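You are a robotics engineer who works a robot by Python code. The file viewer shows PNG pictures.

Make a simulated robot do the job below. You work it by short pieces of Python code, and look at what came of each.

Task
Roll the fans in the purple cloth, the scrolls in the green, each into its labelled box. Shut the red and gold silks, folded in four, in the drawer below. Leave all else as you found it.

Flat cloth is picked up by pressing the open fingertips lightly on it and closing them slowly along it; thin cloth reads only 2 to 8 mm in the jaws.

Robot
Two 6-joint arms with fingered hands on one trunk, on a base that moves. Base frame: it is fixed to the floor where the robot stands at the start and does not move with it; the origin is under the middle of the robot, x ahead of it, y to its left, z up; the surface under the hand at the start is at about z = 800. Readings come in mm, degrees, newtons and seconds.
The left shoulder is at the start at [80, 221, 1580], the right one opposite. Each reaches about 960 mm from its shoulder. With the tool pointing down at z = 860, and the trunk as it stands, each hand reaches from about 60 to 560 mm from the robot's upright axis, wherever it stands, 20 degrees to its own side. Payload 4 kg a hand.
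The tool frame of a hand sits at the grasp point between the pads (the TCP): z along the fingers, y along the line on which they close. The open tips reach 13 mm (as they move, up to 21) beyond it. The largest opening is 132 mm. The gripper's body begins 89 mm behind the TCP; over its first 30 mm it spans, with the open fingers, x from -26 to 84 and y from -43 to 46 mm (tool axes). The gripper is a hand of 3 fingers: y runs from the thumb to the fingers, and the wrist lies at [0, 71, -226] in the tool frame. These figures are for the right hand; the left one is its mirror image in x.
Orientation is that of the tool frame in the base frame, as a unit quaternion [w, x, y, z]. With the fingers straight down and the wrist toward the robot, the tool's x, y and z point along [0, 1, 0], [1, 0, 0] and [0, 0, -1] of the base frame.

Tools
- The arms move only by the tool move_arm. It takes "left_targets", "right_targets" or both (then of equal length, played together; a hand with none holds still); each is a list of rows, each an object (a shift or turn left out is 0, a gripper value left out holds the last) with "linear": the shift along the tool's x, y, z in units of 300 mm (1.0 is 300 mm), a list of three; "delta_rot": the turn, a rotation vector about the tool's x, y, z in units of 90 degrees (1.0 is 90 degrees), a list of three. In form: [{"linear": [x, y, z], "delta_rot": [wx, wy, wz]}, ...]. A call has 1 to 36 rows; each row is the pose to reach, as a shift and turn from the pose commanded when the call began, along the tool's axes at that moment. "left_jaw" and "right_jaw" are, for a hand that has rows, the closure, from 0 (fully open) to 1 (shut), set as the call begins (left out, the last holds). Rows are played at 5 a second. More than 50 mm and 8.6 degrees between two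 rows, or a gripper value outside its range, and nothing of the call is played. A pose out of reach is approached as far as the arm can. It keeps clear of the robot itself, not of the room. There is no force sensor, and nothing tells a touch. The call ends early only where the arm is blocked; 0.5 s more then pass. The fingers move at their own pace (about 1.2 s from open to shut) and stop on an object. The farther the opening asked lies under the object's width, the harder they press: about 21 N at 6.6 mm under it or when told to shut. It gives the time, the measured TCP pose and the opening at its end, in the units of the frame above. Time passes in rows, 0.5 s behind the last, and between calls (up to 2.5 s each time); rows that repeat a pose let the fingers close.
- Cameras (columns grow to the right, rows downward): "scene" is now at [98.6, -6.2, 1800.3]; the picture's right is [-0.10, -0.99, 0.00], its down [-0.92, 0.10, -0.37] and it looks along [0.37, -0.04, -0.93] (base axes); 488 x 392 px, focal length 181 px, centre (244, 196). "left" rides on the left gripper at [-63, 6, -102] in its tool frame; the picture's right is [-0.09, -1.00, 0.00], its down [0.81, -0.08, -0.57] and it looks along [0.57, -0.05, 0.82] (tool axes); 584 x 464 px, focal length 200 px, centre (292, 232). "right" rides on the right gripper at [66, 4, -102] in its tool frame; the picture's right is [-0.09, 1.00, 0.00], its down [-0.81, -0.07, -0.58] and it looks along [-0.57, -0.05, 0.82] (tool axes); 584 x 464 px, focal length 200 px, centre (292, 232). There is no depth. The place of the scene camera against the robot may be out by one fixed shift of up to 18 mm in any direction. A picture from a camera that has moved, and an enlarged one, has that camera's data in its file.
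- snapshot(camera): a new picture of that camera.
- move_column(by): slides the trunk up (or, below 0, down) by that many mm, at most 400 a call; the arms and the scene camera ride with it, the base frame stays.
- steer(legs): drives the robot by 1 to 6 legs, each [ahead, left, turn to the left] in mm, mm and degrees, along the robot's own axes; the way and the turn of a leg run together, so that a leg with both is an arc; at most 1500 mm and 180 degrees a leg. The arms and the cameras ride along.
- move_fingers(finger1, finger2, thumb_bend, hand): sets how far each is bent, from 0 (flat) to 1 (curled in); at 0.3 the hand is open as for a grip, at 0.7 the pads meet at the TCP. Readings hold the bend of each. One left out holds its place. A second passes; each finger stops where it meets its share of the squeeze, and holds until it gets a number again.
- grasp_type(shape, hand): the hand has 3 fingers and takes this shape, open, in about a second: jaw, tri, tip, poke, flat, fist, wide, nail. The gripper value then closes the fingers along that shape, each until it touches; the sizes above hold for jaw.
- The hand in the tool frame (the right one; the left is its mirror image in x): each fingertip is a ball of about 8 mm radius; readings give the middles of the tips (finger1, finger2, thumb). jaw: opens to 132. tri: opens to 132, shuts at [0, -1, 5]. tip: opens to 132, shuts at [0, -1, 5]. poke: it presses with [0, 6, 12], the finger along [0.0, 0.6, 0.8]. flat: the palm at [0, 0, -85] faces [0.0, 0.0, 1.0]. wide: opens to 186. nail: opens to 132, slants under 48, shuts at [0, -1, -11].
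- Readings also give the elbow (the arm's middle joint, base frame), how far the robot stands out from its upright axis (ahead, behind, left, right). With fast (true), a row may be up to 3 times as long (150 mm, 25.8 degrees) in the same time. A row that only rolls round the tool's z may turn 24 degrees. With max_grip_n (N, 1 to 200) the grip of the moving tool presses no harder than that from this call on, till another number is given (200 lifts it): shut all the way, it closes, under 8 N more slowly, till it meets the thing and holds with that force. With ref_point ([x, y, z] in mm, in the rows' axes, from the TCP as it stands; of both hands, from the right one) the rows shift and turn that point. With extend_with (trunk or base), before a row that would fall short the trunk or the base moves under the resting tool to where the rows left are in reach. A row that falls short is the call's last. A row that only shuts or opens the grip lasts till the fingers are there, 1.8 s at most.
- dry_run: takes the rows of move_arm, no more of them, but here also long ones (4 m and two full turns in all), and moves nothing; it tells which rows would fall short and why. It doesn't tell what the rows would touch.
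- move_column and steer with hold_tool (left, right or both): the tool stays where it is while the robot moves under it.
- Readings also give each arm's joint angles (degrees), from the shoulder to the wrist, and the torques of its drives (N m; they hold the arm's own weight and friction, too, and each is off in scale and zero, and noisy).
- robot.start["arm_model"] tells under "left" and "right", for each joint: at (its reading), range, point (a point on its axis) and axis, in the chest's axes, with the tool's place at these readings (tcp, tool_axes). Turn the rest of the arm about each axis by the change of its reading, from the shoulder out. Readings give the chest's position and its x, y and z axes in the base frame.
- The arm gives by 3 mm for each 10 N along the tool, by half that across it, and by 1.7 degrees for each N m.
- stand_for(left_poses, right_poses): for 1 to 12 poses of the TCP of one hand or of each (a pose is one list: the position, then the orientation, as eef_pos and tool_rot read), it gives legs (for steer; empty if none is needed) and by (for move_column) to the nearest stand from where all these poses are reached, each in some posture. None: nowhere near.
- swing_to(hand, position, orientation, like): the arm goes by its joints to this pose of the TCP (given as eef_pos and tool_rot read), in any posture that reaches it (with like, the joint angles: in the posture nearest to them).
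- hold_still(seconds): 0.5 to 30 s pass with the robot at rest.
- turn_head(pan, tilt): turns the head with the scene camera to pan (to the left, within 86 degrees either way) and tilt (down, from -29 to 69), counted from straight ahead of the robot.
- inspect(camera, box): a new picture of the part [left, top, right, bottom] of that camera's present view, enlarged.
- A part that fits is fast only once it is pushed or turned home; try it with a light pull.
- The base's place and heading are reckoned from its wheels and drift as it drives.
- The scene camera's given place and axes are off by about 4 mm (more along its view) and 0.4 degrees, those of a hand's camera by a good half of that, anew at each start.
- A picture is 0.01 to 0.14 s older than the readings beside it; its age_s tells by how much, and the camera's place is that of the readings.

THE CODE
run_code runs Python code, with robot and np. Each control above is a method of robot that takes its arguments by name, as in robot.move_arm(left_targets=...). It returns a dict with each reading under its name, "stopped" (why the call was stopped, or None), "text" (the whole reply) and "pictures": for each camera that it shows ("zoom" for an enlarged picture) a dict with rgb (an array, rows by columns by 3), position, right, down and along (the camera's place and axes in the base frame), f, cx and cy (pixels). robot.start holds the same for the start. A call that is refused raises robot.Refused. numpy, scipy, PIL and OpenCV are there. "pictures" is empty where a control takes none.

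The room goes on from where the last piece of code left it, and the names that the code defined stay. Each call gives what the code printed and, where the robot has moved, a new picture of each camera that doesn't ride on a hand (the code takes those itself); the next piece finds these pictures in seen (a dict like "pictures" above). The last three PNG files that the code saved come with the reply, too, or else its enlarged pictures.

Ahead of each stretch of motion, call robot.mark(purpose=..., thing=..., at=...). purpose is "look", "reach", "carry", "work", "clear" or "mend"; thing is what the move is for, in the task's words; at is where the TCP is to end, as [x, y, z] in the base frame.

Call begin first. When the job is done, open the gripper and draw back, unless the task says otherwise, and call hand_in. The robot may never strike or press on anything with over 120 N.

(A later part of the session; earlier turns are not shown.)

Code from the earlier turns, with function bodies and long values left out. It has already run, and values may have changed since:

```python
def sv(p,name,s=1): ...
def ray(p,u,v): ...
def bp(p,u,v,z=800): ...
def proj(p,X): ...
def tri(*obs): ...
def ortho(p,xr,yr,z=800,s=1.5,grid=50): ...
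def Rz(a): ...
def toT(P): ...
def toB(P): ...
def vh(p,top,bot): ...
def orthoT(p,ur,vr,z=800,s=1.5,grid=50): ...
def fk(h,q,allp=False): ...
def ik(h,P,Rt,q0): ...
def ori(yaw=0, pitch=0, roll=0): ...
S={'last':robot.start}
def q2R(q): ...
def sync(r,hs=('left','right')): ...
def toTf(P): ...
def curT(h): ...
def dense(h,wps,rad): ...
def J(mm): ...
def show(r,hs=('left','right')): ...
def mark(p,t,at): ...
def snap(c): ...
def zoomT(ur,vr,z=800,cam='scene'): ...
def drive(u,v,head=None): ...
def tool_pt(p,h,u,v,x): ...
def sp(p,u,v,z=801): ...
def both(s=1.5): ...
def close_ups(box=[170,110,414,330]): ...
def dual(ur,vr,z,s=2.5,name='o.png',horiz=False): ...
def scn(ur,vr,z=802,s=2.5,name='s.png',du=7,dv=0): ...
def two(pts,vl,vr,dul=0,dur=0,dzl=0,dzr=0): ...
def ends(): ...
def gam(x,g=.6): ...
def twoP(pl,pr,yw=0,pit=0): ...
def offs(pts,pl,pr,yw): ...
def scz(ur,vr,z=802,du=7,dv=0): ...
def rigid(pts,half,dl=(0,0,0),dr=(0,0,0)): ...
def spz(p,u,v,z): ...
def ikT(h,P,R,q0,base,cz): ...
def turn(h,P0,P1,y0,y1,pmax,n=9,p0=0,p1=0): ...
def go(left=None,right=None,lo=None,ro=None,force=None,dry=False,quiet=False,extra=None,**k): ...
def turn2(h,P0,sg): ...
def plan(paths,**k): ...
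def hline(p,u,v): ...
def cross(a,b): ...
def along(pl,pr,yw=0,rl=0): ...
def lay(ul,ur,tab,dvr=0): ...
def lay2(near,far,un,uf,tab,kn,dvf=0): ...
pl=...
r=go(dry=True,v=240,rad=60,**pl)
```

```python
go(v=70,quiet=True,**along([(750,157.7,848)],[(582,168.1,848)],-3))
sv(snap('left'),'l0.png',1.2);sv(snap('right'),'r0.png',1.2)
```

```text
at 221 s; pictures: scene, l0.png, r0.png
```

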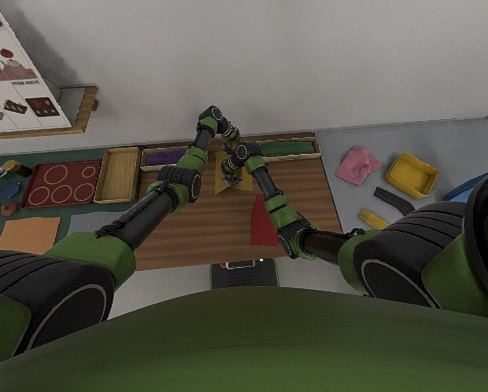

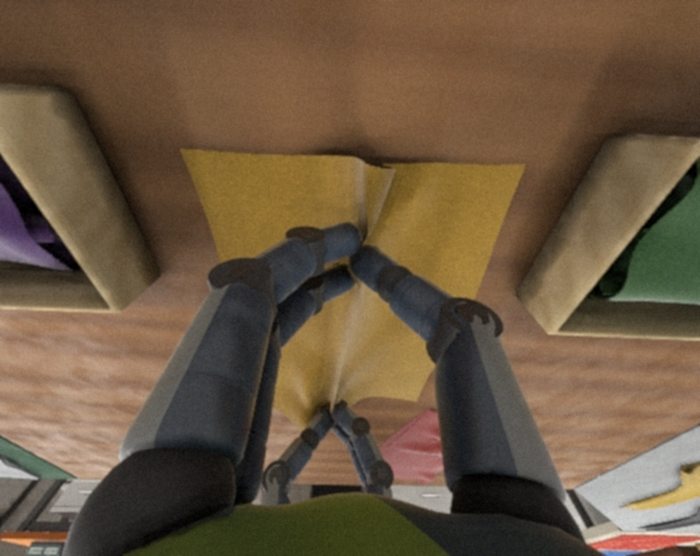

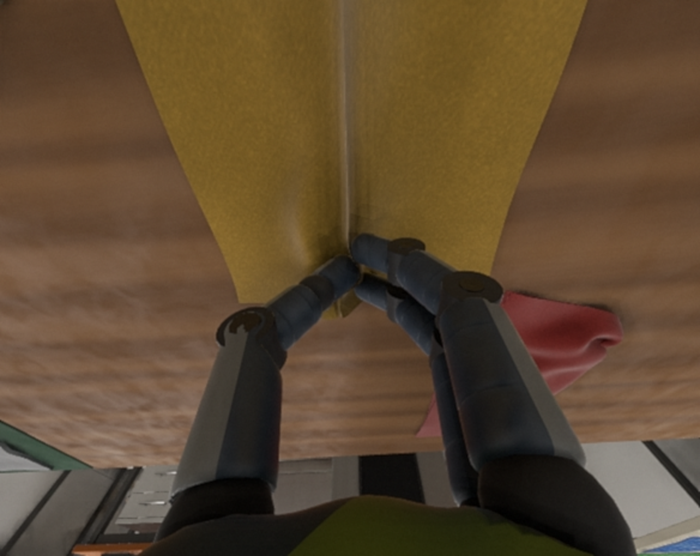

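```python
pl=along([(748,157.7,935),(680,162,945),(474,172,932)],[(580,168.1,935),(512,169,945),(305.7,173,932)],-1)
pl['left'][0]=(pl['left'][0][0],ori(87));pl['right'][0]=(pl['right'][0][0],ori(-93))
r=go(dry=True,v=130,rad=40,acc=250,**pl)
if 'fall short' not in r['text']:
    mark('carry','gold silk',(474,172,932))
    go(v=130,rad=40,acc=250,**pl);both();P=scn((200,560),(-60,300),802,s=2.5)
```

```text
17 rows every row is in reach
left fingertips at the last pose, as now bent (base frame): [[517.0, 32.0, 925.0], [494.0, 40.0, 925.0], [502.0, 24.0, 926.0]]
right fingertips at the last pose, as now bent (base frame): [[352.0, 70.0, 925.0], [330.0, 77.0, 925.0], [345.0, 86.0, 926.0]]
left T [474.6 172.6 931.2] cmd [474. 172. 932.] gap 0.0 tips [[-11.9, 5.1, 5.6], [13.0, 5.2, 6.3], [-0.1, -6.3, 5.1]] q [-24.3, -2.2, 0.0, 119.5, 36.5, -97.0, 124.9] tq [-0.13, 8.2, 0.43, 6.79, 0.53, 0.37, -0.1]
right T [306.9 172.5 931.4] cmd [305.7 173.  932. ] gap 0.0 tips [[12.2, 6.0, 5.8], [-12.4, 6.2, 6.1], [0.1, -6.7, 3.8]] q [-47.2, -23.3, 0.0, 137.6, 25.9, -83.3, 142.1] tq [-1.5, 1.19, -0.38, 7.06, 0.44, 0.29, 0.02]
t 225.1 stopped None chest 1410.4
at 225 s; pictures: scene, l.png, r.png, s.png
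```

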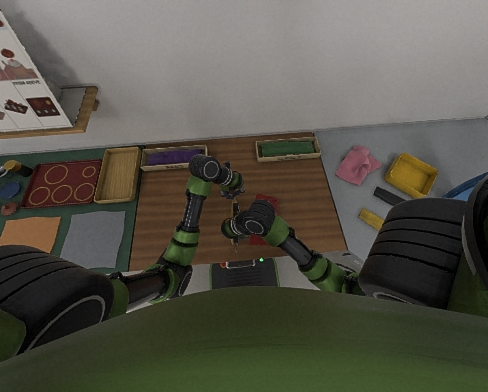

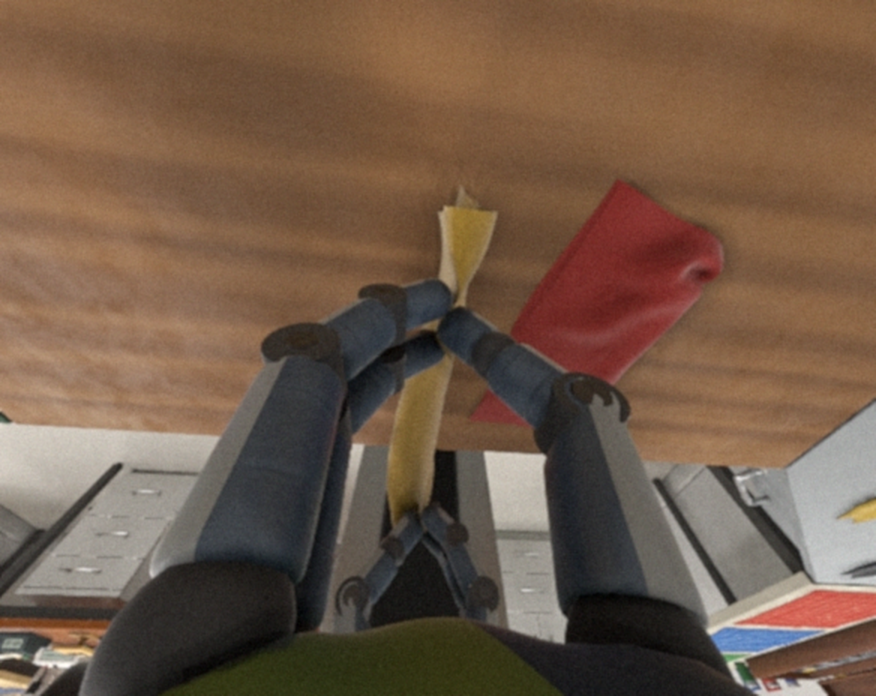

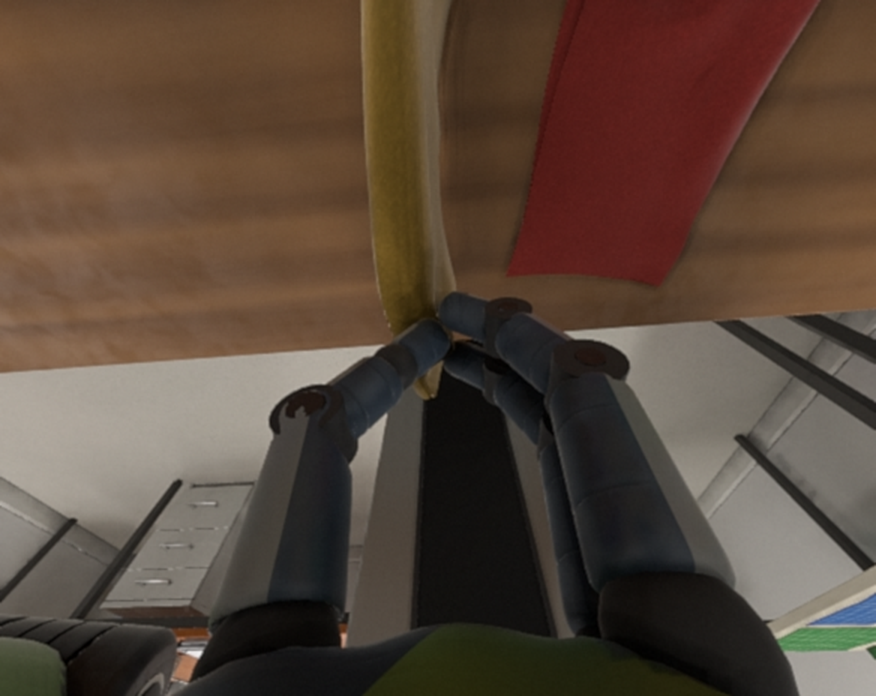

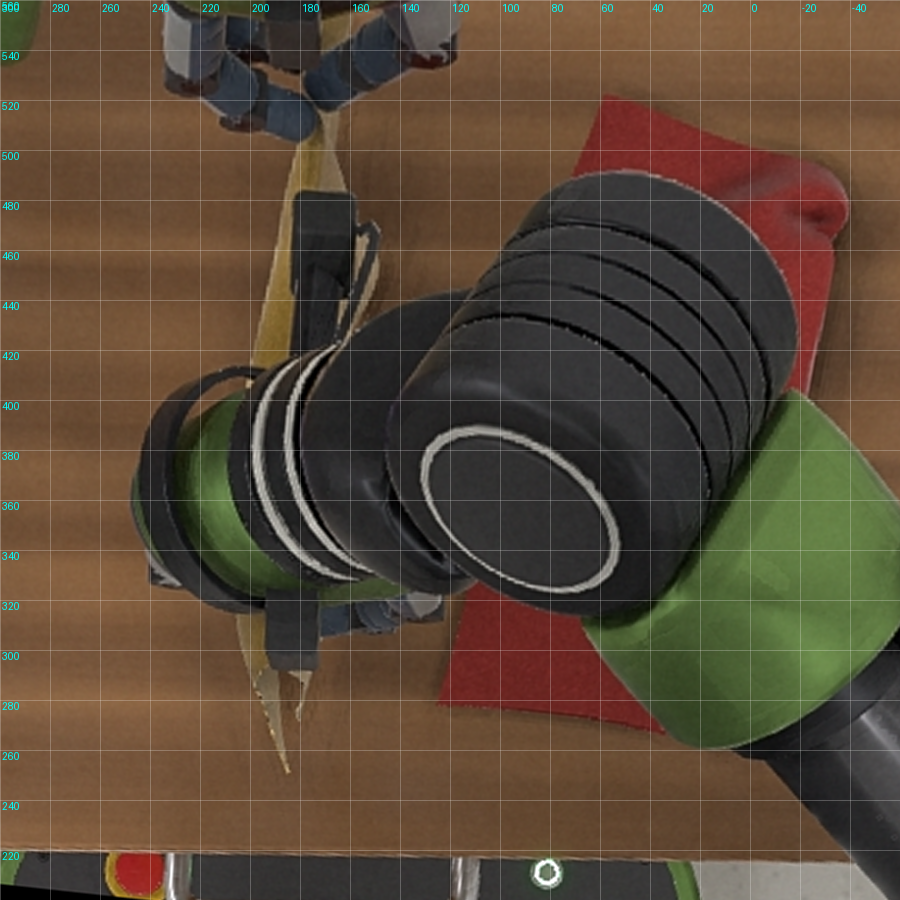

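```python
pl=lay2('right','left',305.7,474,[(188,918,-3,-.8),(234,894,-12,-.6),(284,853,-24,-.4),(314,824,-28,-.4)],.6)
r=go(dry=True,v=90,**pl)
if 'fall short' not in r['text']:
    mark('work','gold silk',(474,314,824))
    go(v=90,rad=25,**pl);both();P=scn((200,560),(100,400),802,s=2.5)
```

```text
11 rows every row is in reach
left fingertips at the last pose, as now bent (base frame): [[556.0, 165.0, 816.0], [533.0, 172.0, 816.0], [542.0, 159.0, 822.0]]
right fingertips at the last pose, as now bent (base frame): [[392.0, 204.0, 818.0], [369.0, 211.0, 818.0], [384.0, 220.0, 816.0]]
left T [475.  314.2 822.6] cmd [474. 314. 824.] gap 0.0 tips [[-11.9, 5.1, 5.6], [13.0, 5.2, 6.3], [-0.1, -6.3, 5.1]] q [17.0, -7.9, 0.0, 96.9, 66.7, -105.4, 82.2] tq [-0.14, 6.33, 0.07, 7.08, 1.1, 0.13, -0.14]
right T [306.9 314.1 822.2] cmd [305.7 314.  823.2] gap 0.0 tips [[12.2, 6.0, 5.8], [-12.4, 6.2, 6.1], [0.1, -6.7, 3.8]] q [-68.5, 1.9, 0.0, 98.1, 8.3, -78.5, 158.4] tq [-2.01, 9.51, -0.53, 6.8, 0.32, 0.07, 0.08]
t 228.9 stopped None chest 1410.4
at 229 s; pictures: scene, l.png, r.png, s.png
```

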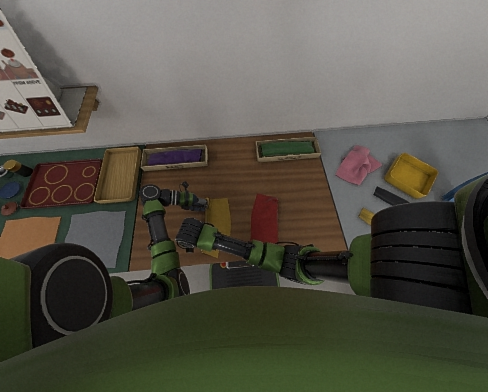

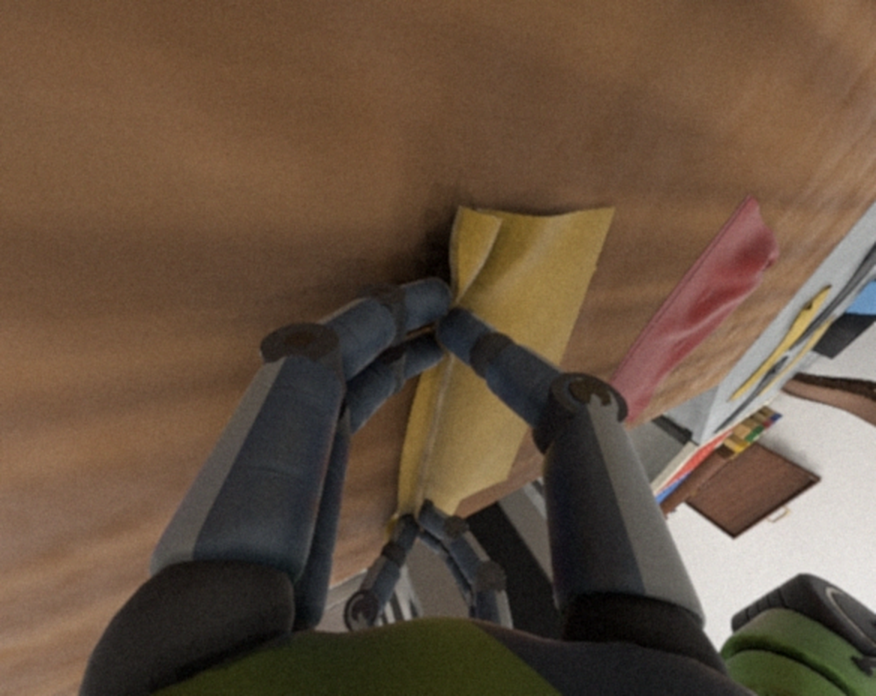

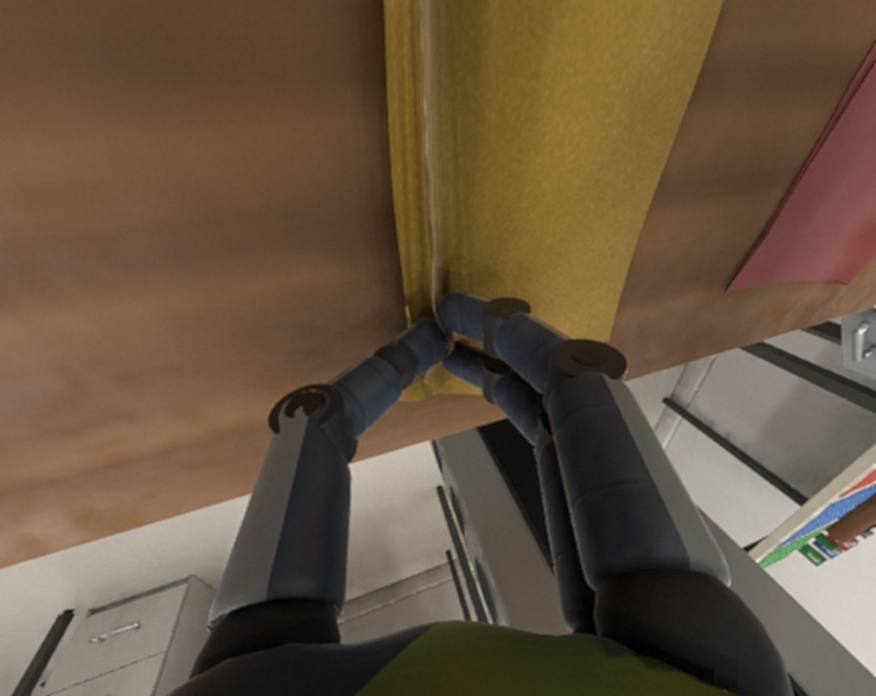

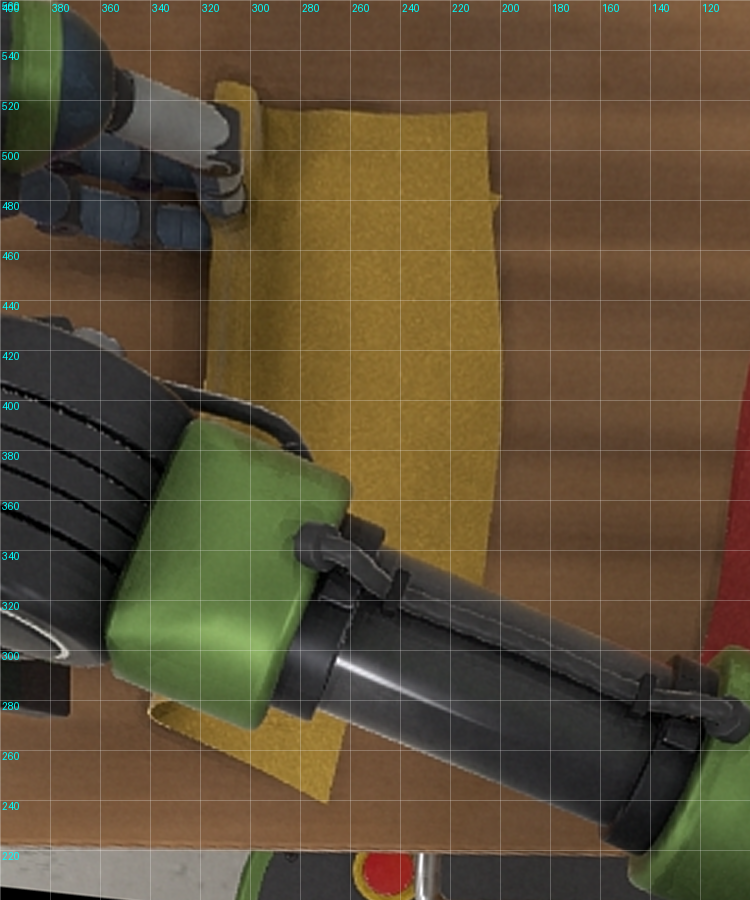

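```python
print(curT('left'),curT('right'))
scz((200,600),(150,400),802,3)
dual((200,600),(150,400),802,2.5)
```

```text
(array([474., 314., 824.]), array([[-9.99975631e-01,  6.98126030e-03, -7.19868548e-18],
       [ 6.16408698e-03,  8.82926076e-01, -4.69471563e-01],
       [-3.27750318e-03, -4.69460122e-01, -8.82947593e-01]])) (array([305.7, 314. , 823.2]), array([[ 9.99975631e-01, -6.98126030e-03,  5.66675291e-19],
       [-6.68329660e-03, -9.57296168e-01, -2.89031797e-01],
       [ 2.01780621e-03,  2.89024753e-01, -9.57319498e-01]]))
at 229 s; pictures: o.png
```

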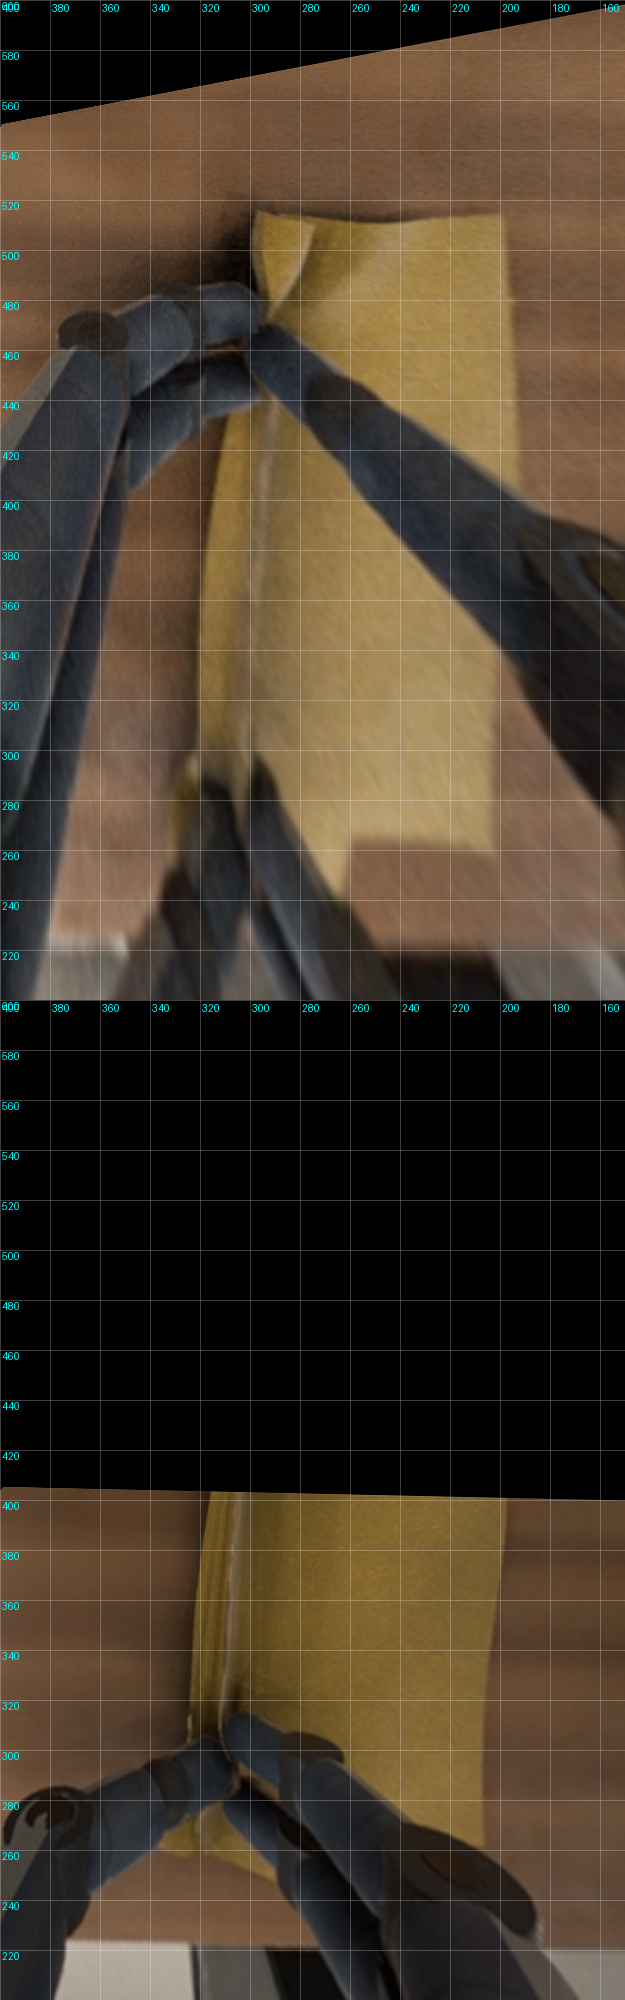

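```python
both(2)
scn((180,620),(-80,420),802,2)
```

```text
at 229 s; pictures: l.png, r.png, s.png
```

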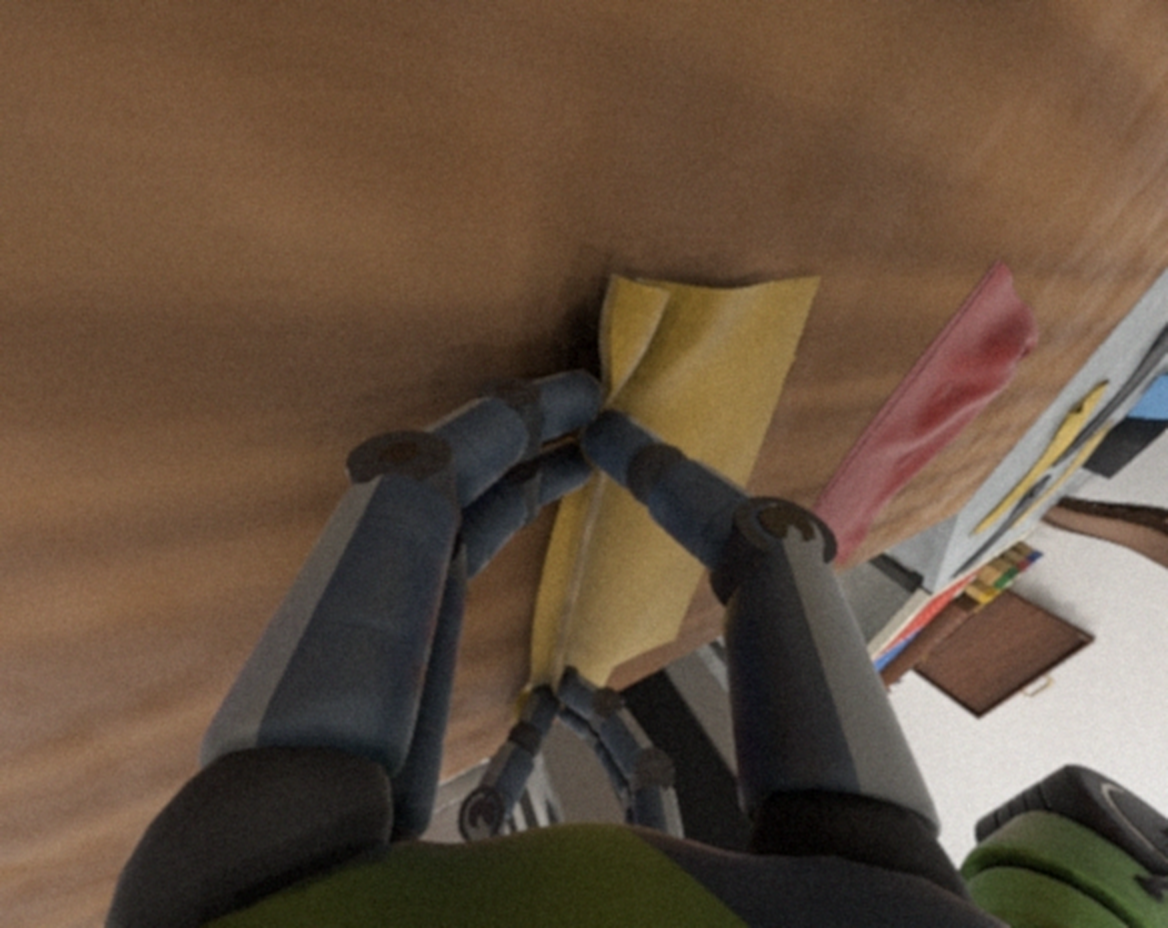

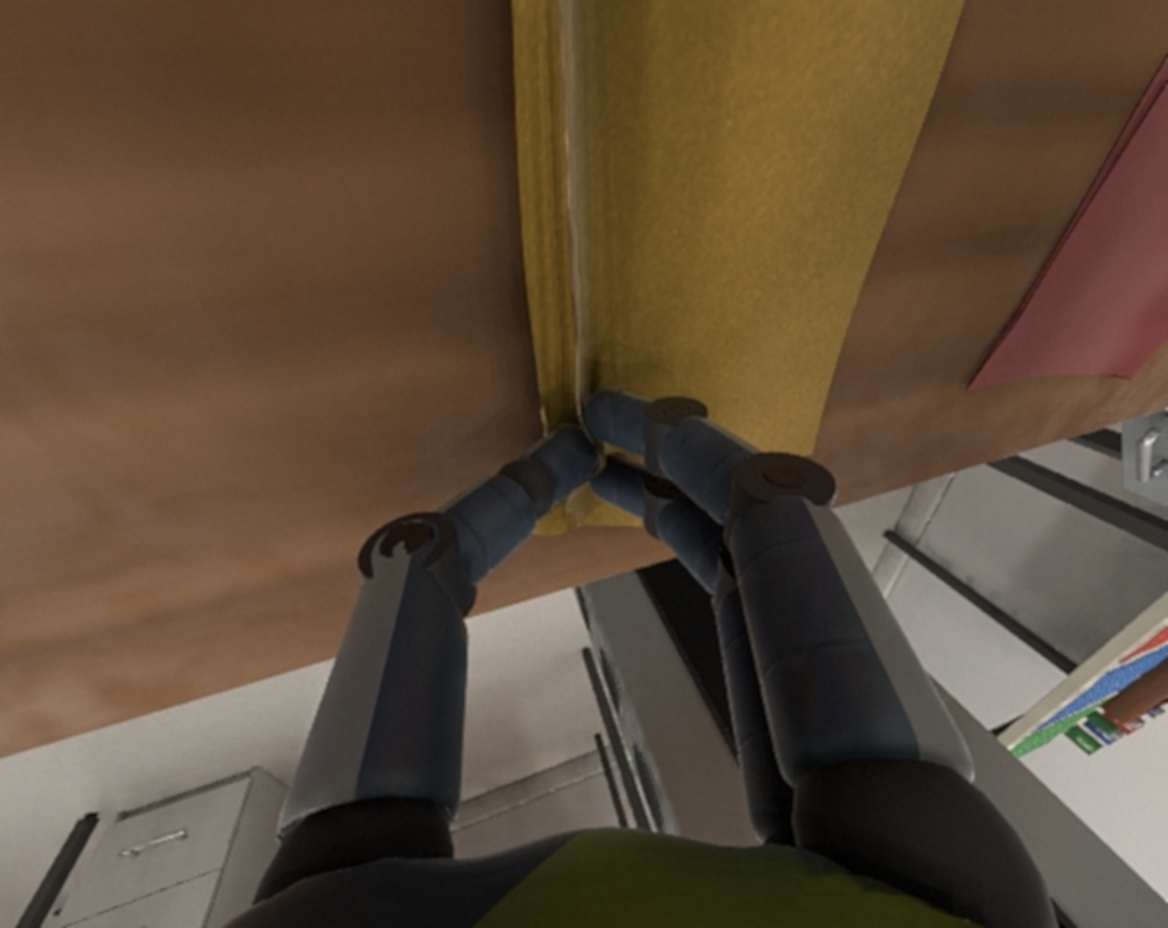

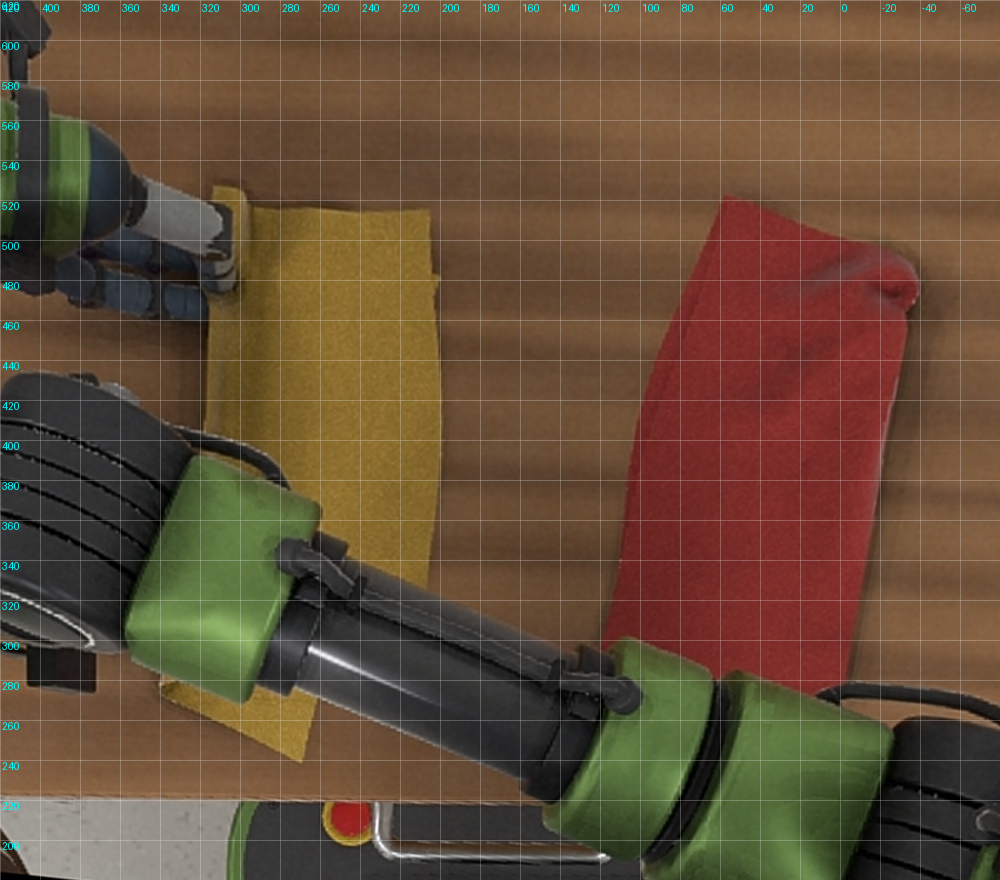

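```python
for dv in (60,80,100):
    L=[((474,314+dv*0.5,828),ori(89.6,0,-28)),((474,314+dv,824),ori(89.6,0,-28))]
    R=[((305.7,314+dv*0.5,828),ori(-90.4,0,-17)),((305.7,314+dv,823),ori(-90.4,0,-17))]
    r=go(left=L,right=R,dry=True,v=80,quiet=True)
    print(dv, r['text'][:600])
print(S['last']['text'][:2500])
```

```text
5 rows right hand would fall short: row 2, 3, 4, 5 (row 2: the arm would meet the other arm; short by 8.0 mm and 0.0 degrees; the last pose is in reach with the trunk moved by -250.0 mm; with extend_with the robot looks for a place from which the rows are in reach)
left fingertips at the last pose, as now bent (base frame): [[573.0, 223.0, 816.0], [550.0, 230.0, 816.0], [559.0, 217.0, 822.0]]
right fingertips at the last pose, as now bent (base frame): [[409.0, 262.0, 818.0], [386.0, 269.0, 817.0], [401.0, 278.0, 816.0]]
60 right hand would fall short: row 2, 3, 4, 5 (row 2: the arm would meet the other arm; short by 8.0 mm and 0.0 degrees; the last pose is in reach with the trunk moved by -250.0 mm; with extend_with the robot looks for a place from which the rows are in reach)
left fingertips at the last pose, as now bent (base frame): [[573.0, 223.0, 816.0], [550.0, 230.0, 816.0], [559.0, 217.0, 822.0]]
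right fingertips at the last pose, as now bent (base frame): [[409.0, 262.0, 818.0], [386.0, 269.0, 817.0], [401.0, 278.0, 816.0]]
6 rows left hand would fall short: row 6 (row 6: joint 5 at its end (1 is at the shoulder); short by 10.0 mm and 0.0 degrees; the last pose is in reach with the trunk moved by 50.0 mm; with extend_with the robot looks for a place from which the rows are in reach)
right hand would fall short: row 2, 3, 4, 5, 6 (row 2: the arm would meet the other arm; short by 10.0 mm and 0.0 degrees; the last pose is in reach with the trunk moved by -250.0 mm; with extend_with the robot looks for a place from which the rows are in reach)
left fingertips at the last pose, as now bent (base frame): [[579.0, 242.0, 816.0], [556.0, 249.0, 816.0], [564.0, 236.0, 822.0]]
right fingertips at the last pose, as now bent (base frame): [[414.0, 281.0, 817.0], [391.0, 288.0, 817.0], [407.0, 297.0, 815.0]]
80 left hand would fall short: row 6 (row 6: joint 5 at its end (1 is at the shoulder); short by 10.0 mm and 0.0 degrees; the last pose is in reach with the trunk moved by 50.0 mm; with extend_with the robot looks for a place from which the rows are in reach)
right hand would fall short: row 2, 3, 4, 5, 6 (row 2: the arm would meet the other arm; short by 10.0 mm and 0.0 degrees; the last pose is in reach with the trunk moved by -250.0 mm; with extend_with the robot looks for a place from which the rows are in reach)
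left fingertips at the last pose, as now bent (base frame): [[579.0, 242.0, 816.
8 rows left hand would fall short: row 6, 7, 8 (row 6: joint 5 at its end (1 is at the shoulder); short by 8.0 mm and 0.0 degrees; the last pose is in reach with the trunk moved by 50.0 mm; with extend_with the robot looks for a place from which the rows are in reach)
right hand would fall short: row 2, 3, 4, 5, 6, 7, 8 (row 2: the arm would meet the other arm; short by 5.0 mm and 0.0 degrees; the last pose is in reach with the trunk moved by -250.0 mm; with extend_with the robot looks for a place from which the rows are in reach)
left fingertips at the last pose, as now bent (base frame): [[584.0, 261.0, 815.0], [561.0, 268.0, 815.0], [570.0, 255.0, 822.0]]
right fingertips at the last pose, as now bent (base frame): [[420.0, 300.0, 817.0], [397.0, 307.0, 817.0], [412.0, 316.0, 815.0]]
100 left hand would fall short: row 6, 7, 8 (row 6: joint 5 at its end (1 is at the shoulder); short by 8.0 mm and 0.0 degrees; the last pose is in reach with the trunk moved by 50.0 mm; with extend_with the robot looks for a place from which the rows are in reach)
right hand would fall short: row 2, 3, 4, 5, 6, 7, 8 (row 2: the arm would meet the other arm; short by 5.0 mm and 0.0 degrees; the last pose is in reach with the trunk moved by -250.0 mm; with extend_with the robot looks for a place from which the rows are in reach)
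left fingertips at the last pose, as now bent (base frame): [[584.0, 2
time: 228.9
left_eef_pos: [544.4, 167.3, 822.6]
left_tool_rot: [-0.035, 0.142, 0.96, -0.239]
left_finger_gap: 0.0
left_shape: jaw
left_bend: [0.71, 0.71, 0.7]
left_fingertips: [[-11.9, 5.1, 5.6], [13.0, 5.2, 6.3], [-0.1, -6.3, 5.1]]
left_joint angles: [17.0, -7.9, 0.0, 96.9, 66.7, -105.4, 82.2]
left_joint torques: [-0.14, 6.33, 0.07, 7.08, 1.1, 0.13, -0.14]
left_elbow: [250.0, 326.0, 1034.0]
right_eef_pos: [383.1, 214.7, 822.2]
right_tool_rot: [0.146, 0.979, -0.144, -0.021]
right_finger_gap: 0.0
right_shape: jaw
right_bend: [0.71, 0.71, 0.7]
right_fingertips: [[12.2, 6.0, 5.8], [-12.4, 6.2, 6.1], [0.1, -6.7, 3.8]]
right_joint angles: [-68.5, 1.9, 0.0, 98.1, 8.3, -78.5, 158.4]
right_joint torques: [-2.01, 9.51, -0.53, 6.8, 0.32, 0.07, 0.08]
right_elbow: [169.0, -57.0, 1037.0]
left joints allow a turn about the tool's z of: [10.0, -80.0]
right joints allow a turn about the tool's z of: [10.0, -70.0]
trunk travel left (down, up): [-663.0, 177.0]
robot x, y, heading: [124.6, 136.4, -16.8]
stands out: [480.0, 290.0, 370.0, 310.0]
chest position: [126.2, 137.9, 1410.4]
chest axes: [[0.9581, -0.2864, -0.0011], [0.2864, 0.9581, -0.0008], [0.0013, 0.0004, 1.0]]
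head pan, tilt: [-6.0, 67.9]
at 229 s; pictures: scene
```

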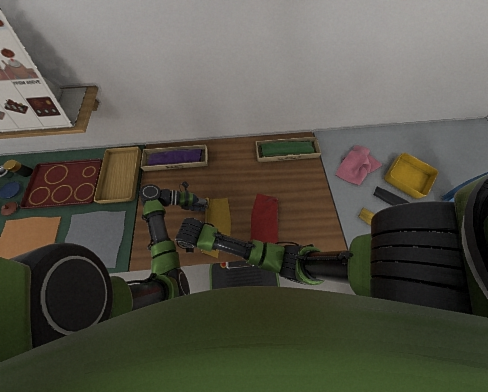

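```python
mark('mend','gold silk: draw both layers taut so that the fold matches',(474,384,824))
r=robot.steer(legs=[[0,70,0]]);S['last']=r;sync(r);show(r)
print(r['stopped'])
scn((180,620),(150,480),802,2)
dual((200,560),(200,460),802,2.5,horiz=True)
```

```text
left T [474.9 381.9 823.2] cmd [474.9 381.9 823.2] gap 0.0 tips [[-11.9, 5.1, 5.6], [13.0, 5.2, 6.3], [-0.1, -6.3, 5.1]] q [17.0, -8.0, 0.0, 97.0, 66.8, -105.4, 82.3] tq [0.63, 7.11, 0.3, 6.65, 1.0, 0.0, -0.19]
right T [307.1 381.9 822.3] cmd [307.1 381.9 822.3] gap 0.0 tips [[12.2, 6.0, 5.8], [-12.4, 6.2, 6.1], [0.1, -6.7, 3.8]] q [-68.5, 1.9, 0.0, 98.1, 8.3, -78.5, 158.4] tq [-1.66, 10.58, -0.47, 6.69, 0.32, 0.13, 0.03]
t 230.7 stopped None chest 1410.4
None
at 231 s; pictures: scene, s.png, o.png
```

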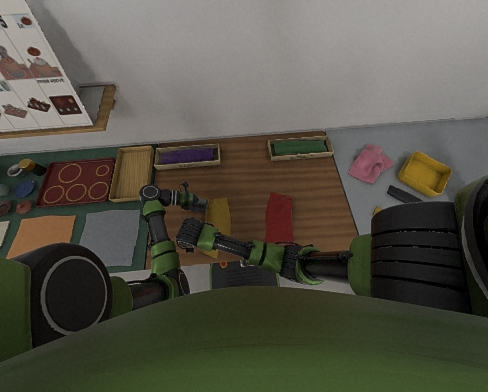

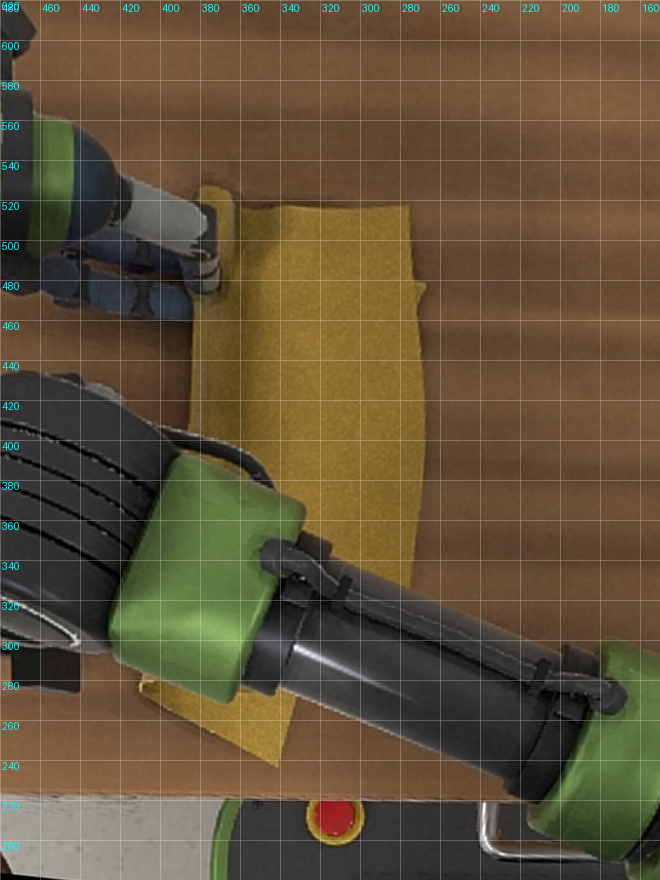

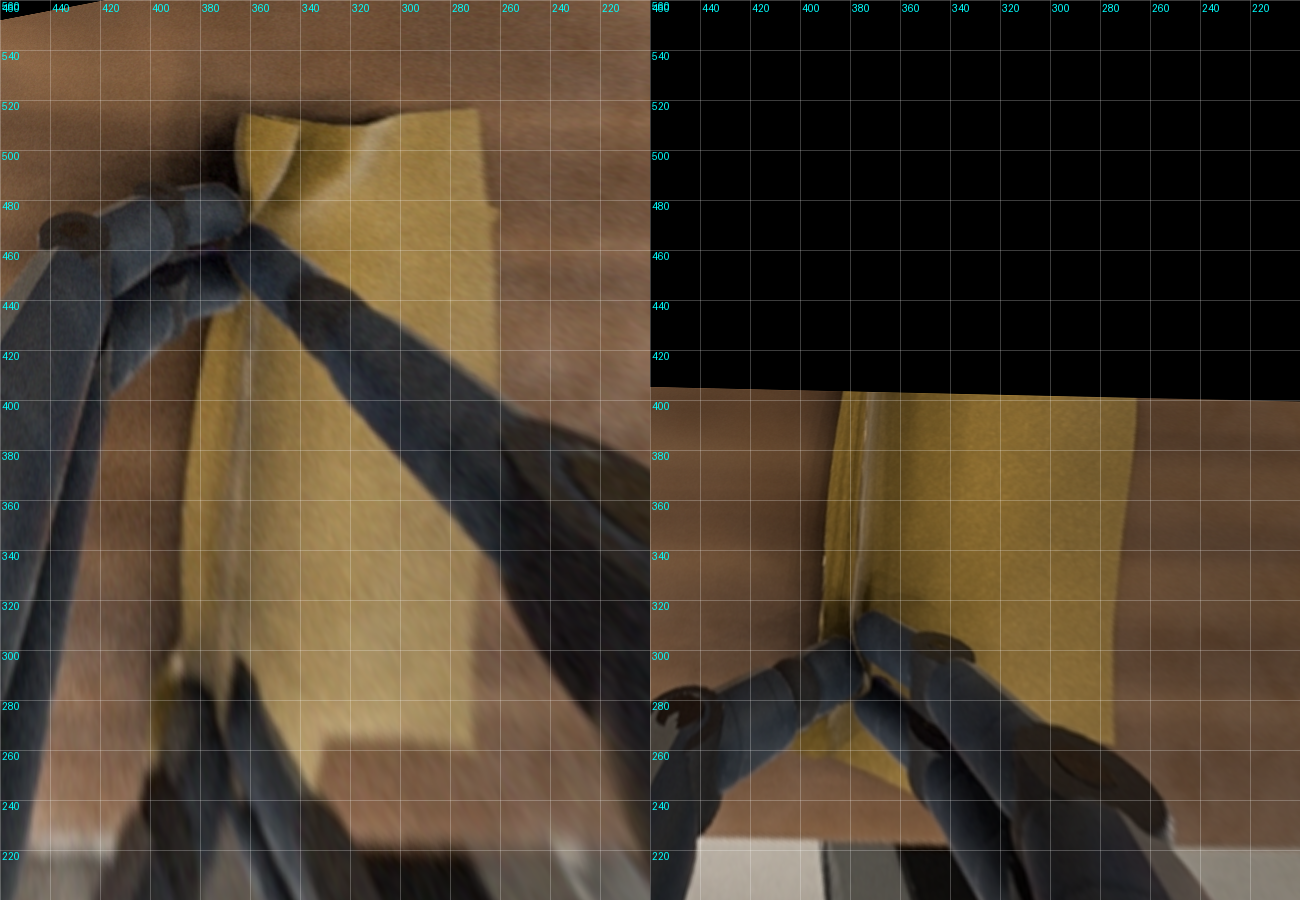

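```python
print(toT(np.array(list(S['last']['robot x, y, heading'][:2])+[0])) if 'robot x, y, heading' in S['last'] else S['last'].keys())
un,uf=307.1,474.9
tab=[(355,880,-20,-28),(290,945,-28,-30),(190,960,-32,-32)]
L=[((uf,v,z),ori(89.6,0,rl)) for v,z,rr,rl in tab];R=[((un,v,z),ori(-90.4,0,rr)) for v,z,rr,rl in tab]
r=go(left=L,right=R,dry=True,v=150)
tab2=tab+[(230,905,-35,-35),(290,885,-35,-35),(380,824,-18,-28)]
L=[((uf,v,z),ori(89.6,0,rl)) for v,z,rr,rl in tab2];R=[((un,v,z),ori(-90.4,0,rr)) for v,z,rr,rl in tab2]
r=go(left=L,right=R,dry=True,v=150)
```

```text
[ 81.1 234.4   0. ]
11 rows every row is in reach
left fingertips at the last pose, as now bent (base frame): [[521.0, 46.0, 952.0], [498.0, 53.0, 952.0], [507.0, 41.0, 959.0]]
right fingertips at the last pose, as now bent (base frame): [[357.0, 85.0, 958.0], [334.0, 92.0, 958.0], [349.0, 100.0, 953.0]]
19 rows every row is in reach
left fingertips at the last pose, as now bent (base frame): [[575.0, 229.0, 816.0], [552.0, 236.0, 816.0], [560.0, 223.0, 823.0]]
right fingertips at the last pose, as now bent (base frame): [[411.0, 268.0, 820.0], [388.0, 275.0, 820.0], [403.0, 284.0, 818.0]]
at 231 s; pictures: scene
```

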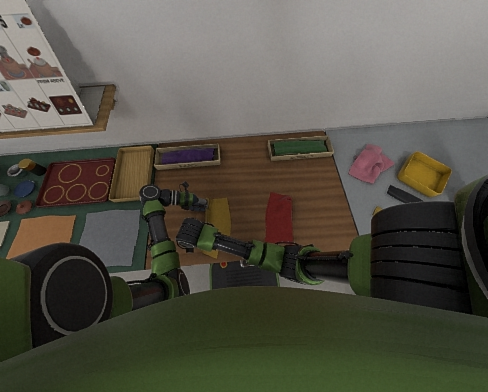

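```python
tab=[(355,880,-20,-28),(290,945,-28,-30),(205,958,-32,-32)]
L=[((uf,v,z),ori(89.6,0,rl)) for v,z,rr,rl in tab];R=[((un,v,z),ori(-90.4,0,rr)) for v,z,rr,rl in tab]
mark('mend','gold silk: lift to hang free for laying it again',(uf,205,958))
r=go(left=L,right=R,v=150)
both(2)
scz((200,600),(80,380),880)
```

```text
left T [474.9 205.2 957.9] cmd [474.9 205.  958. ] gap 0.0 tips [[-11.9, 5.1, 5.6], [13.0, 5.2, 6.3], [-0.1, -6.3, 5.1]] q [-12.6, -7.8, 0.0, 117.4, 68.7, -85.0, 112.4] tq [0.64, 6.24, 0.38, 6.97, 1.04, 0.33, -0.17]
right T [307.5 205.4 956.8] cmd [307.1 205.  958. ] gap 0.0 tips [[12.2, 6.0, 5.8], [-12.4, 6.2, 6.1], [0.1, -6.7, 3.8]] q [-60.1, -8.7, 0.0, 131.2, 4.2, -115.4, 152.0] tq [-1.96, 5.97, -0.3, 6.0, -0.1, -0.17, 0.03]
t 233.4 stopped None chest 1410.4
at 235 s; pictures: scene, l.png, r.png
```

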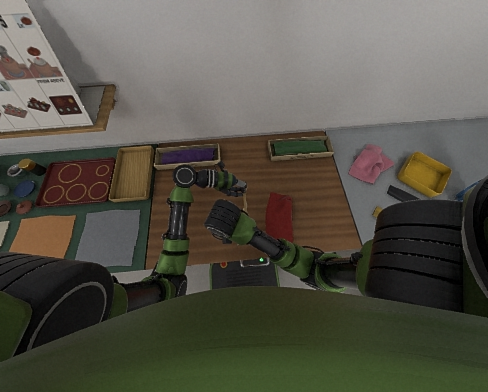

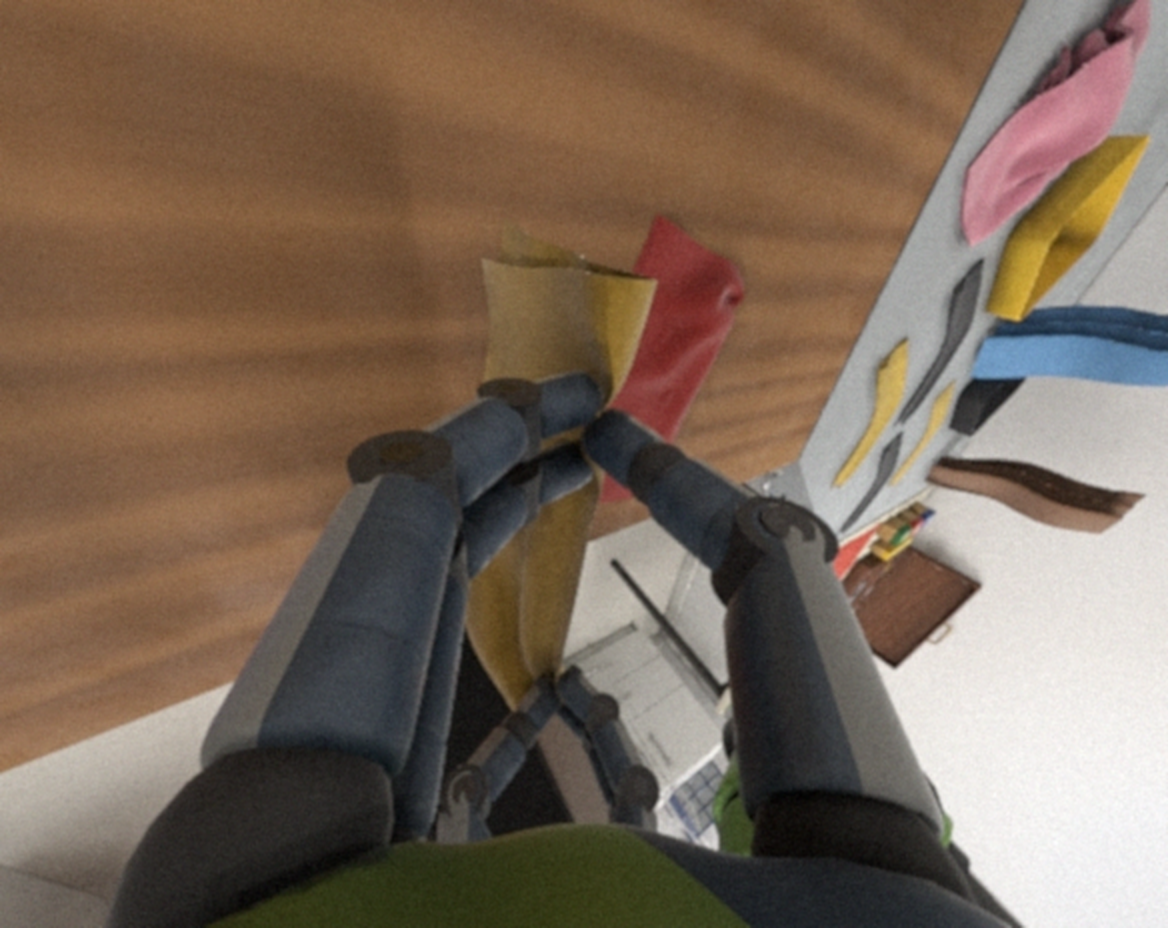

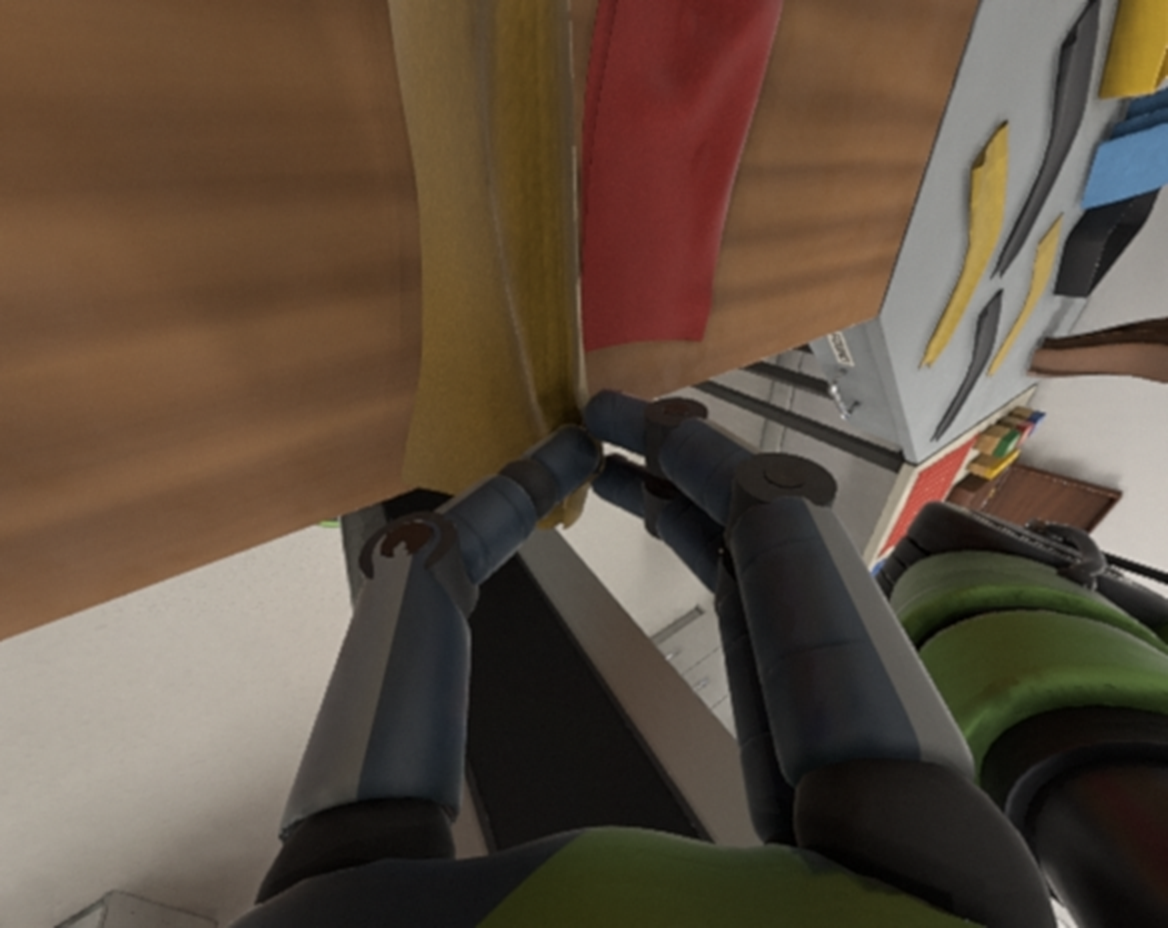

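```python
pl=snap('left');pr=snap('right')
for nm,p,px in (('left far bottom',pl,(484/2,260/2)),('left far top',pl,(512/2,229/2)),('right near bottom',pr,(402/2,482/2)),('right mid bottom',pr,(420/2,280/2)),('right far',pr,(390/2,10/2))):
    for z in (825,840):
        try: print(nm,z,np.round(toT(bp(p,*px,z)),0))
        except Exception as e: print(e)
dual((180,600),(100,330),832,2.5,horiz=True)
scn((180,620),(80,380),832,2.5)
```

```text
left far bottom 825 [500. 185. 825.]
left far bottom 840 [503. 190. 840.]
left far top 825 [514. 169. 825.]
left far top 840 [516. 176. 840.]
right near bottom 825 [242. 259. 825.]
right near bottom 840 [251. 259. 840.]
right mid bottom 825 [343. 216. 825.]
right mid bottom 840 [345. 218. 840.]
right far 825 [432. 197. 825.]
right far 840 [428. 201. 840.]
at 235 s; pictures: o.png, s.png
```

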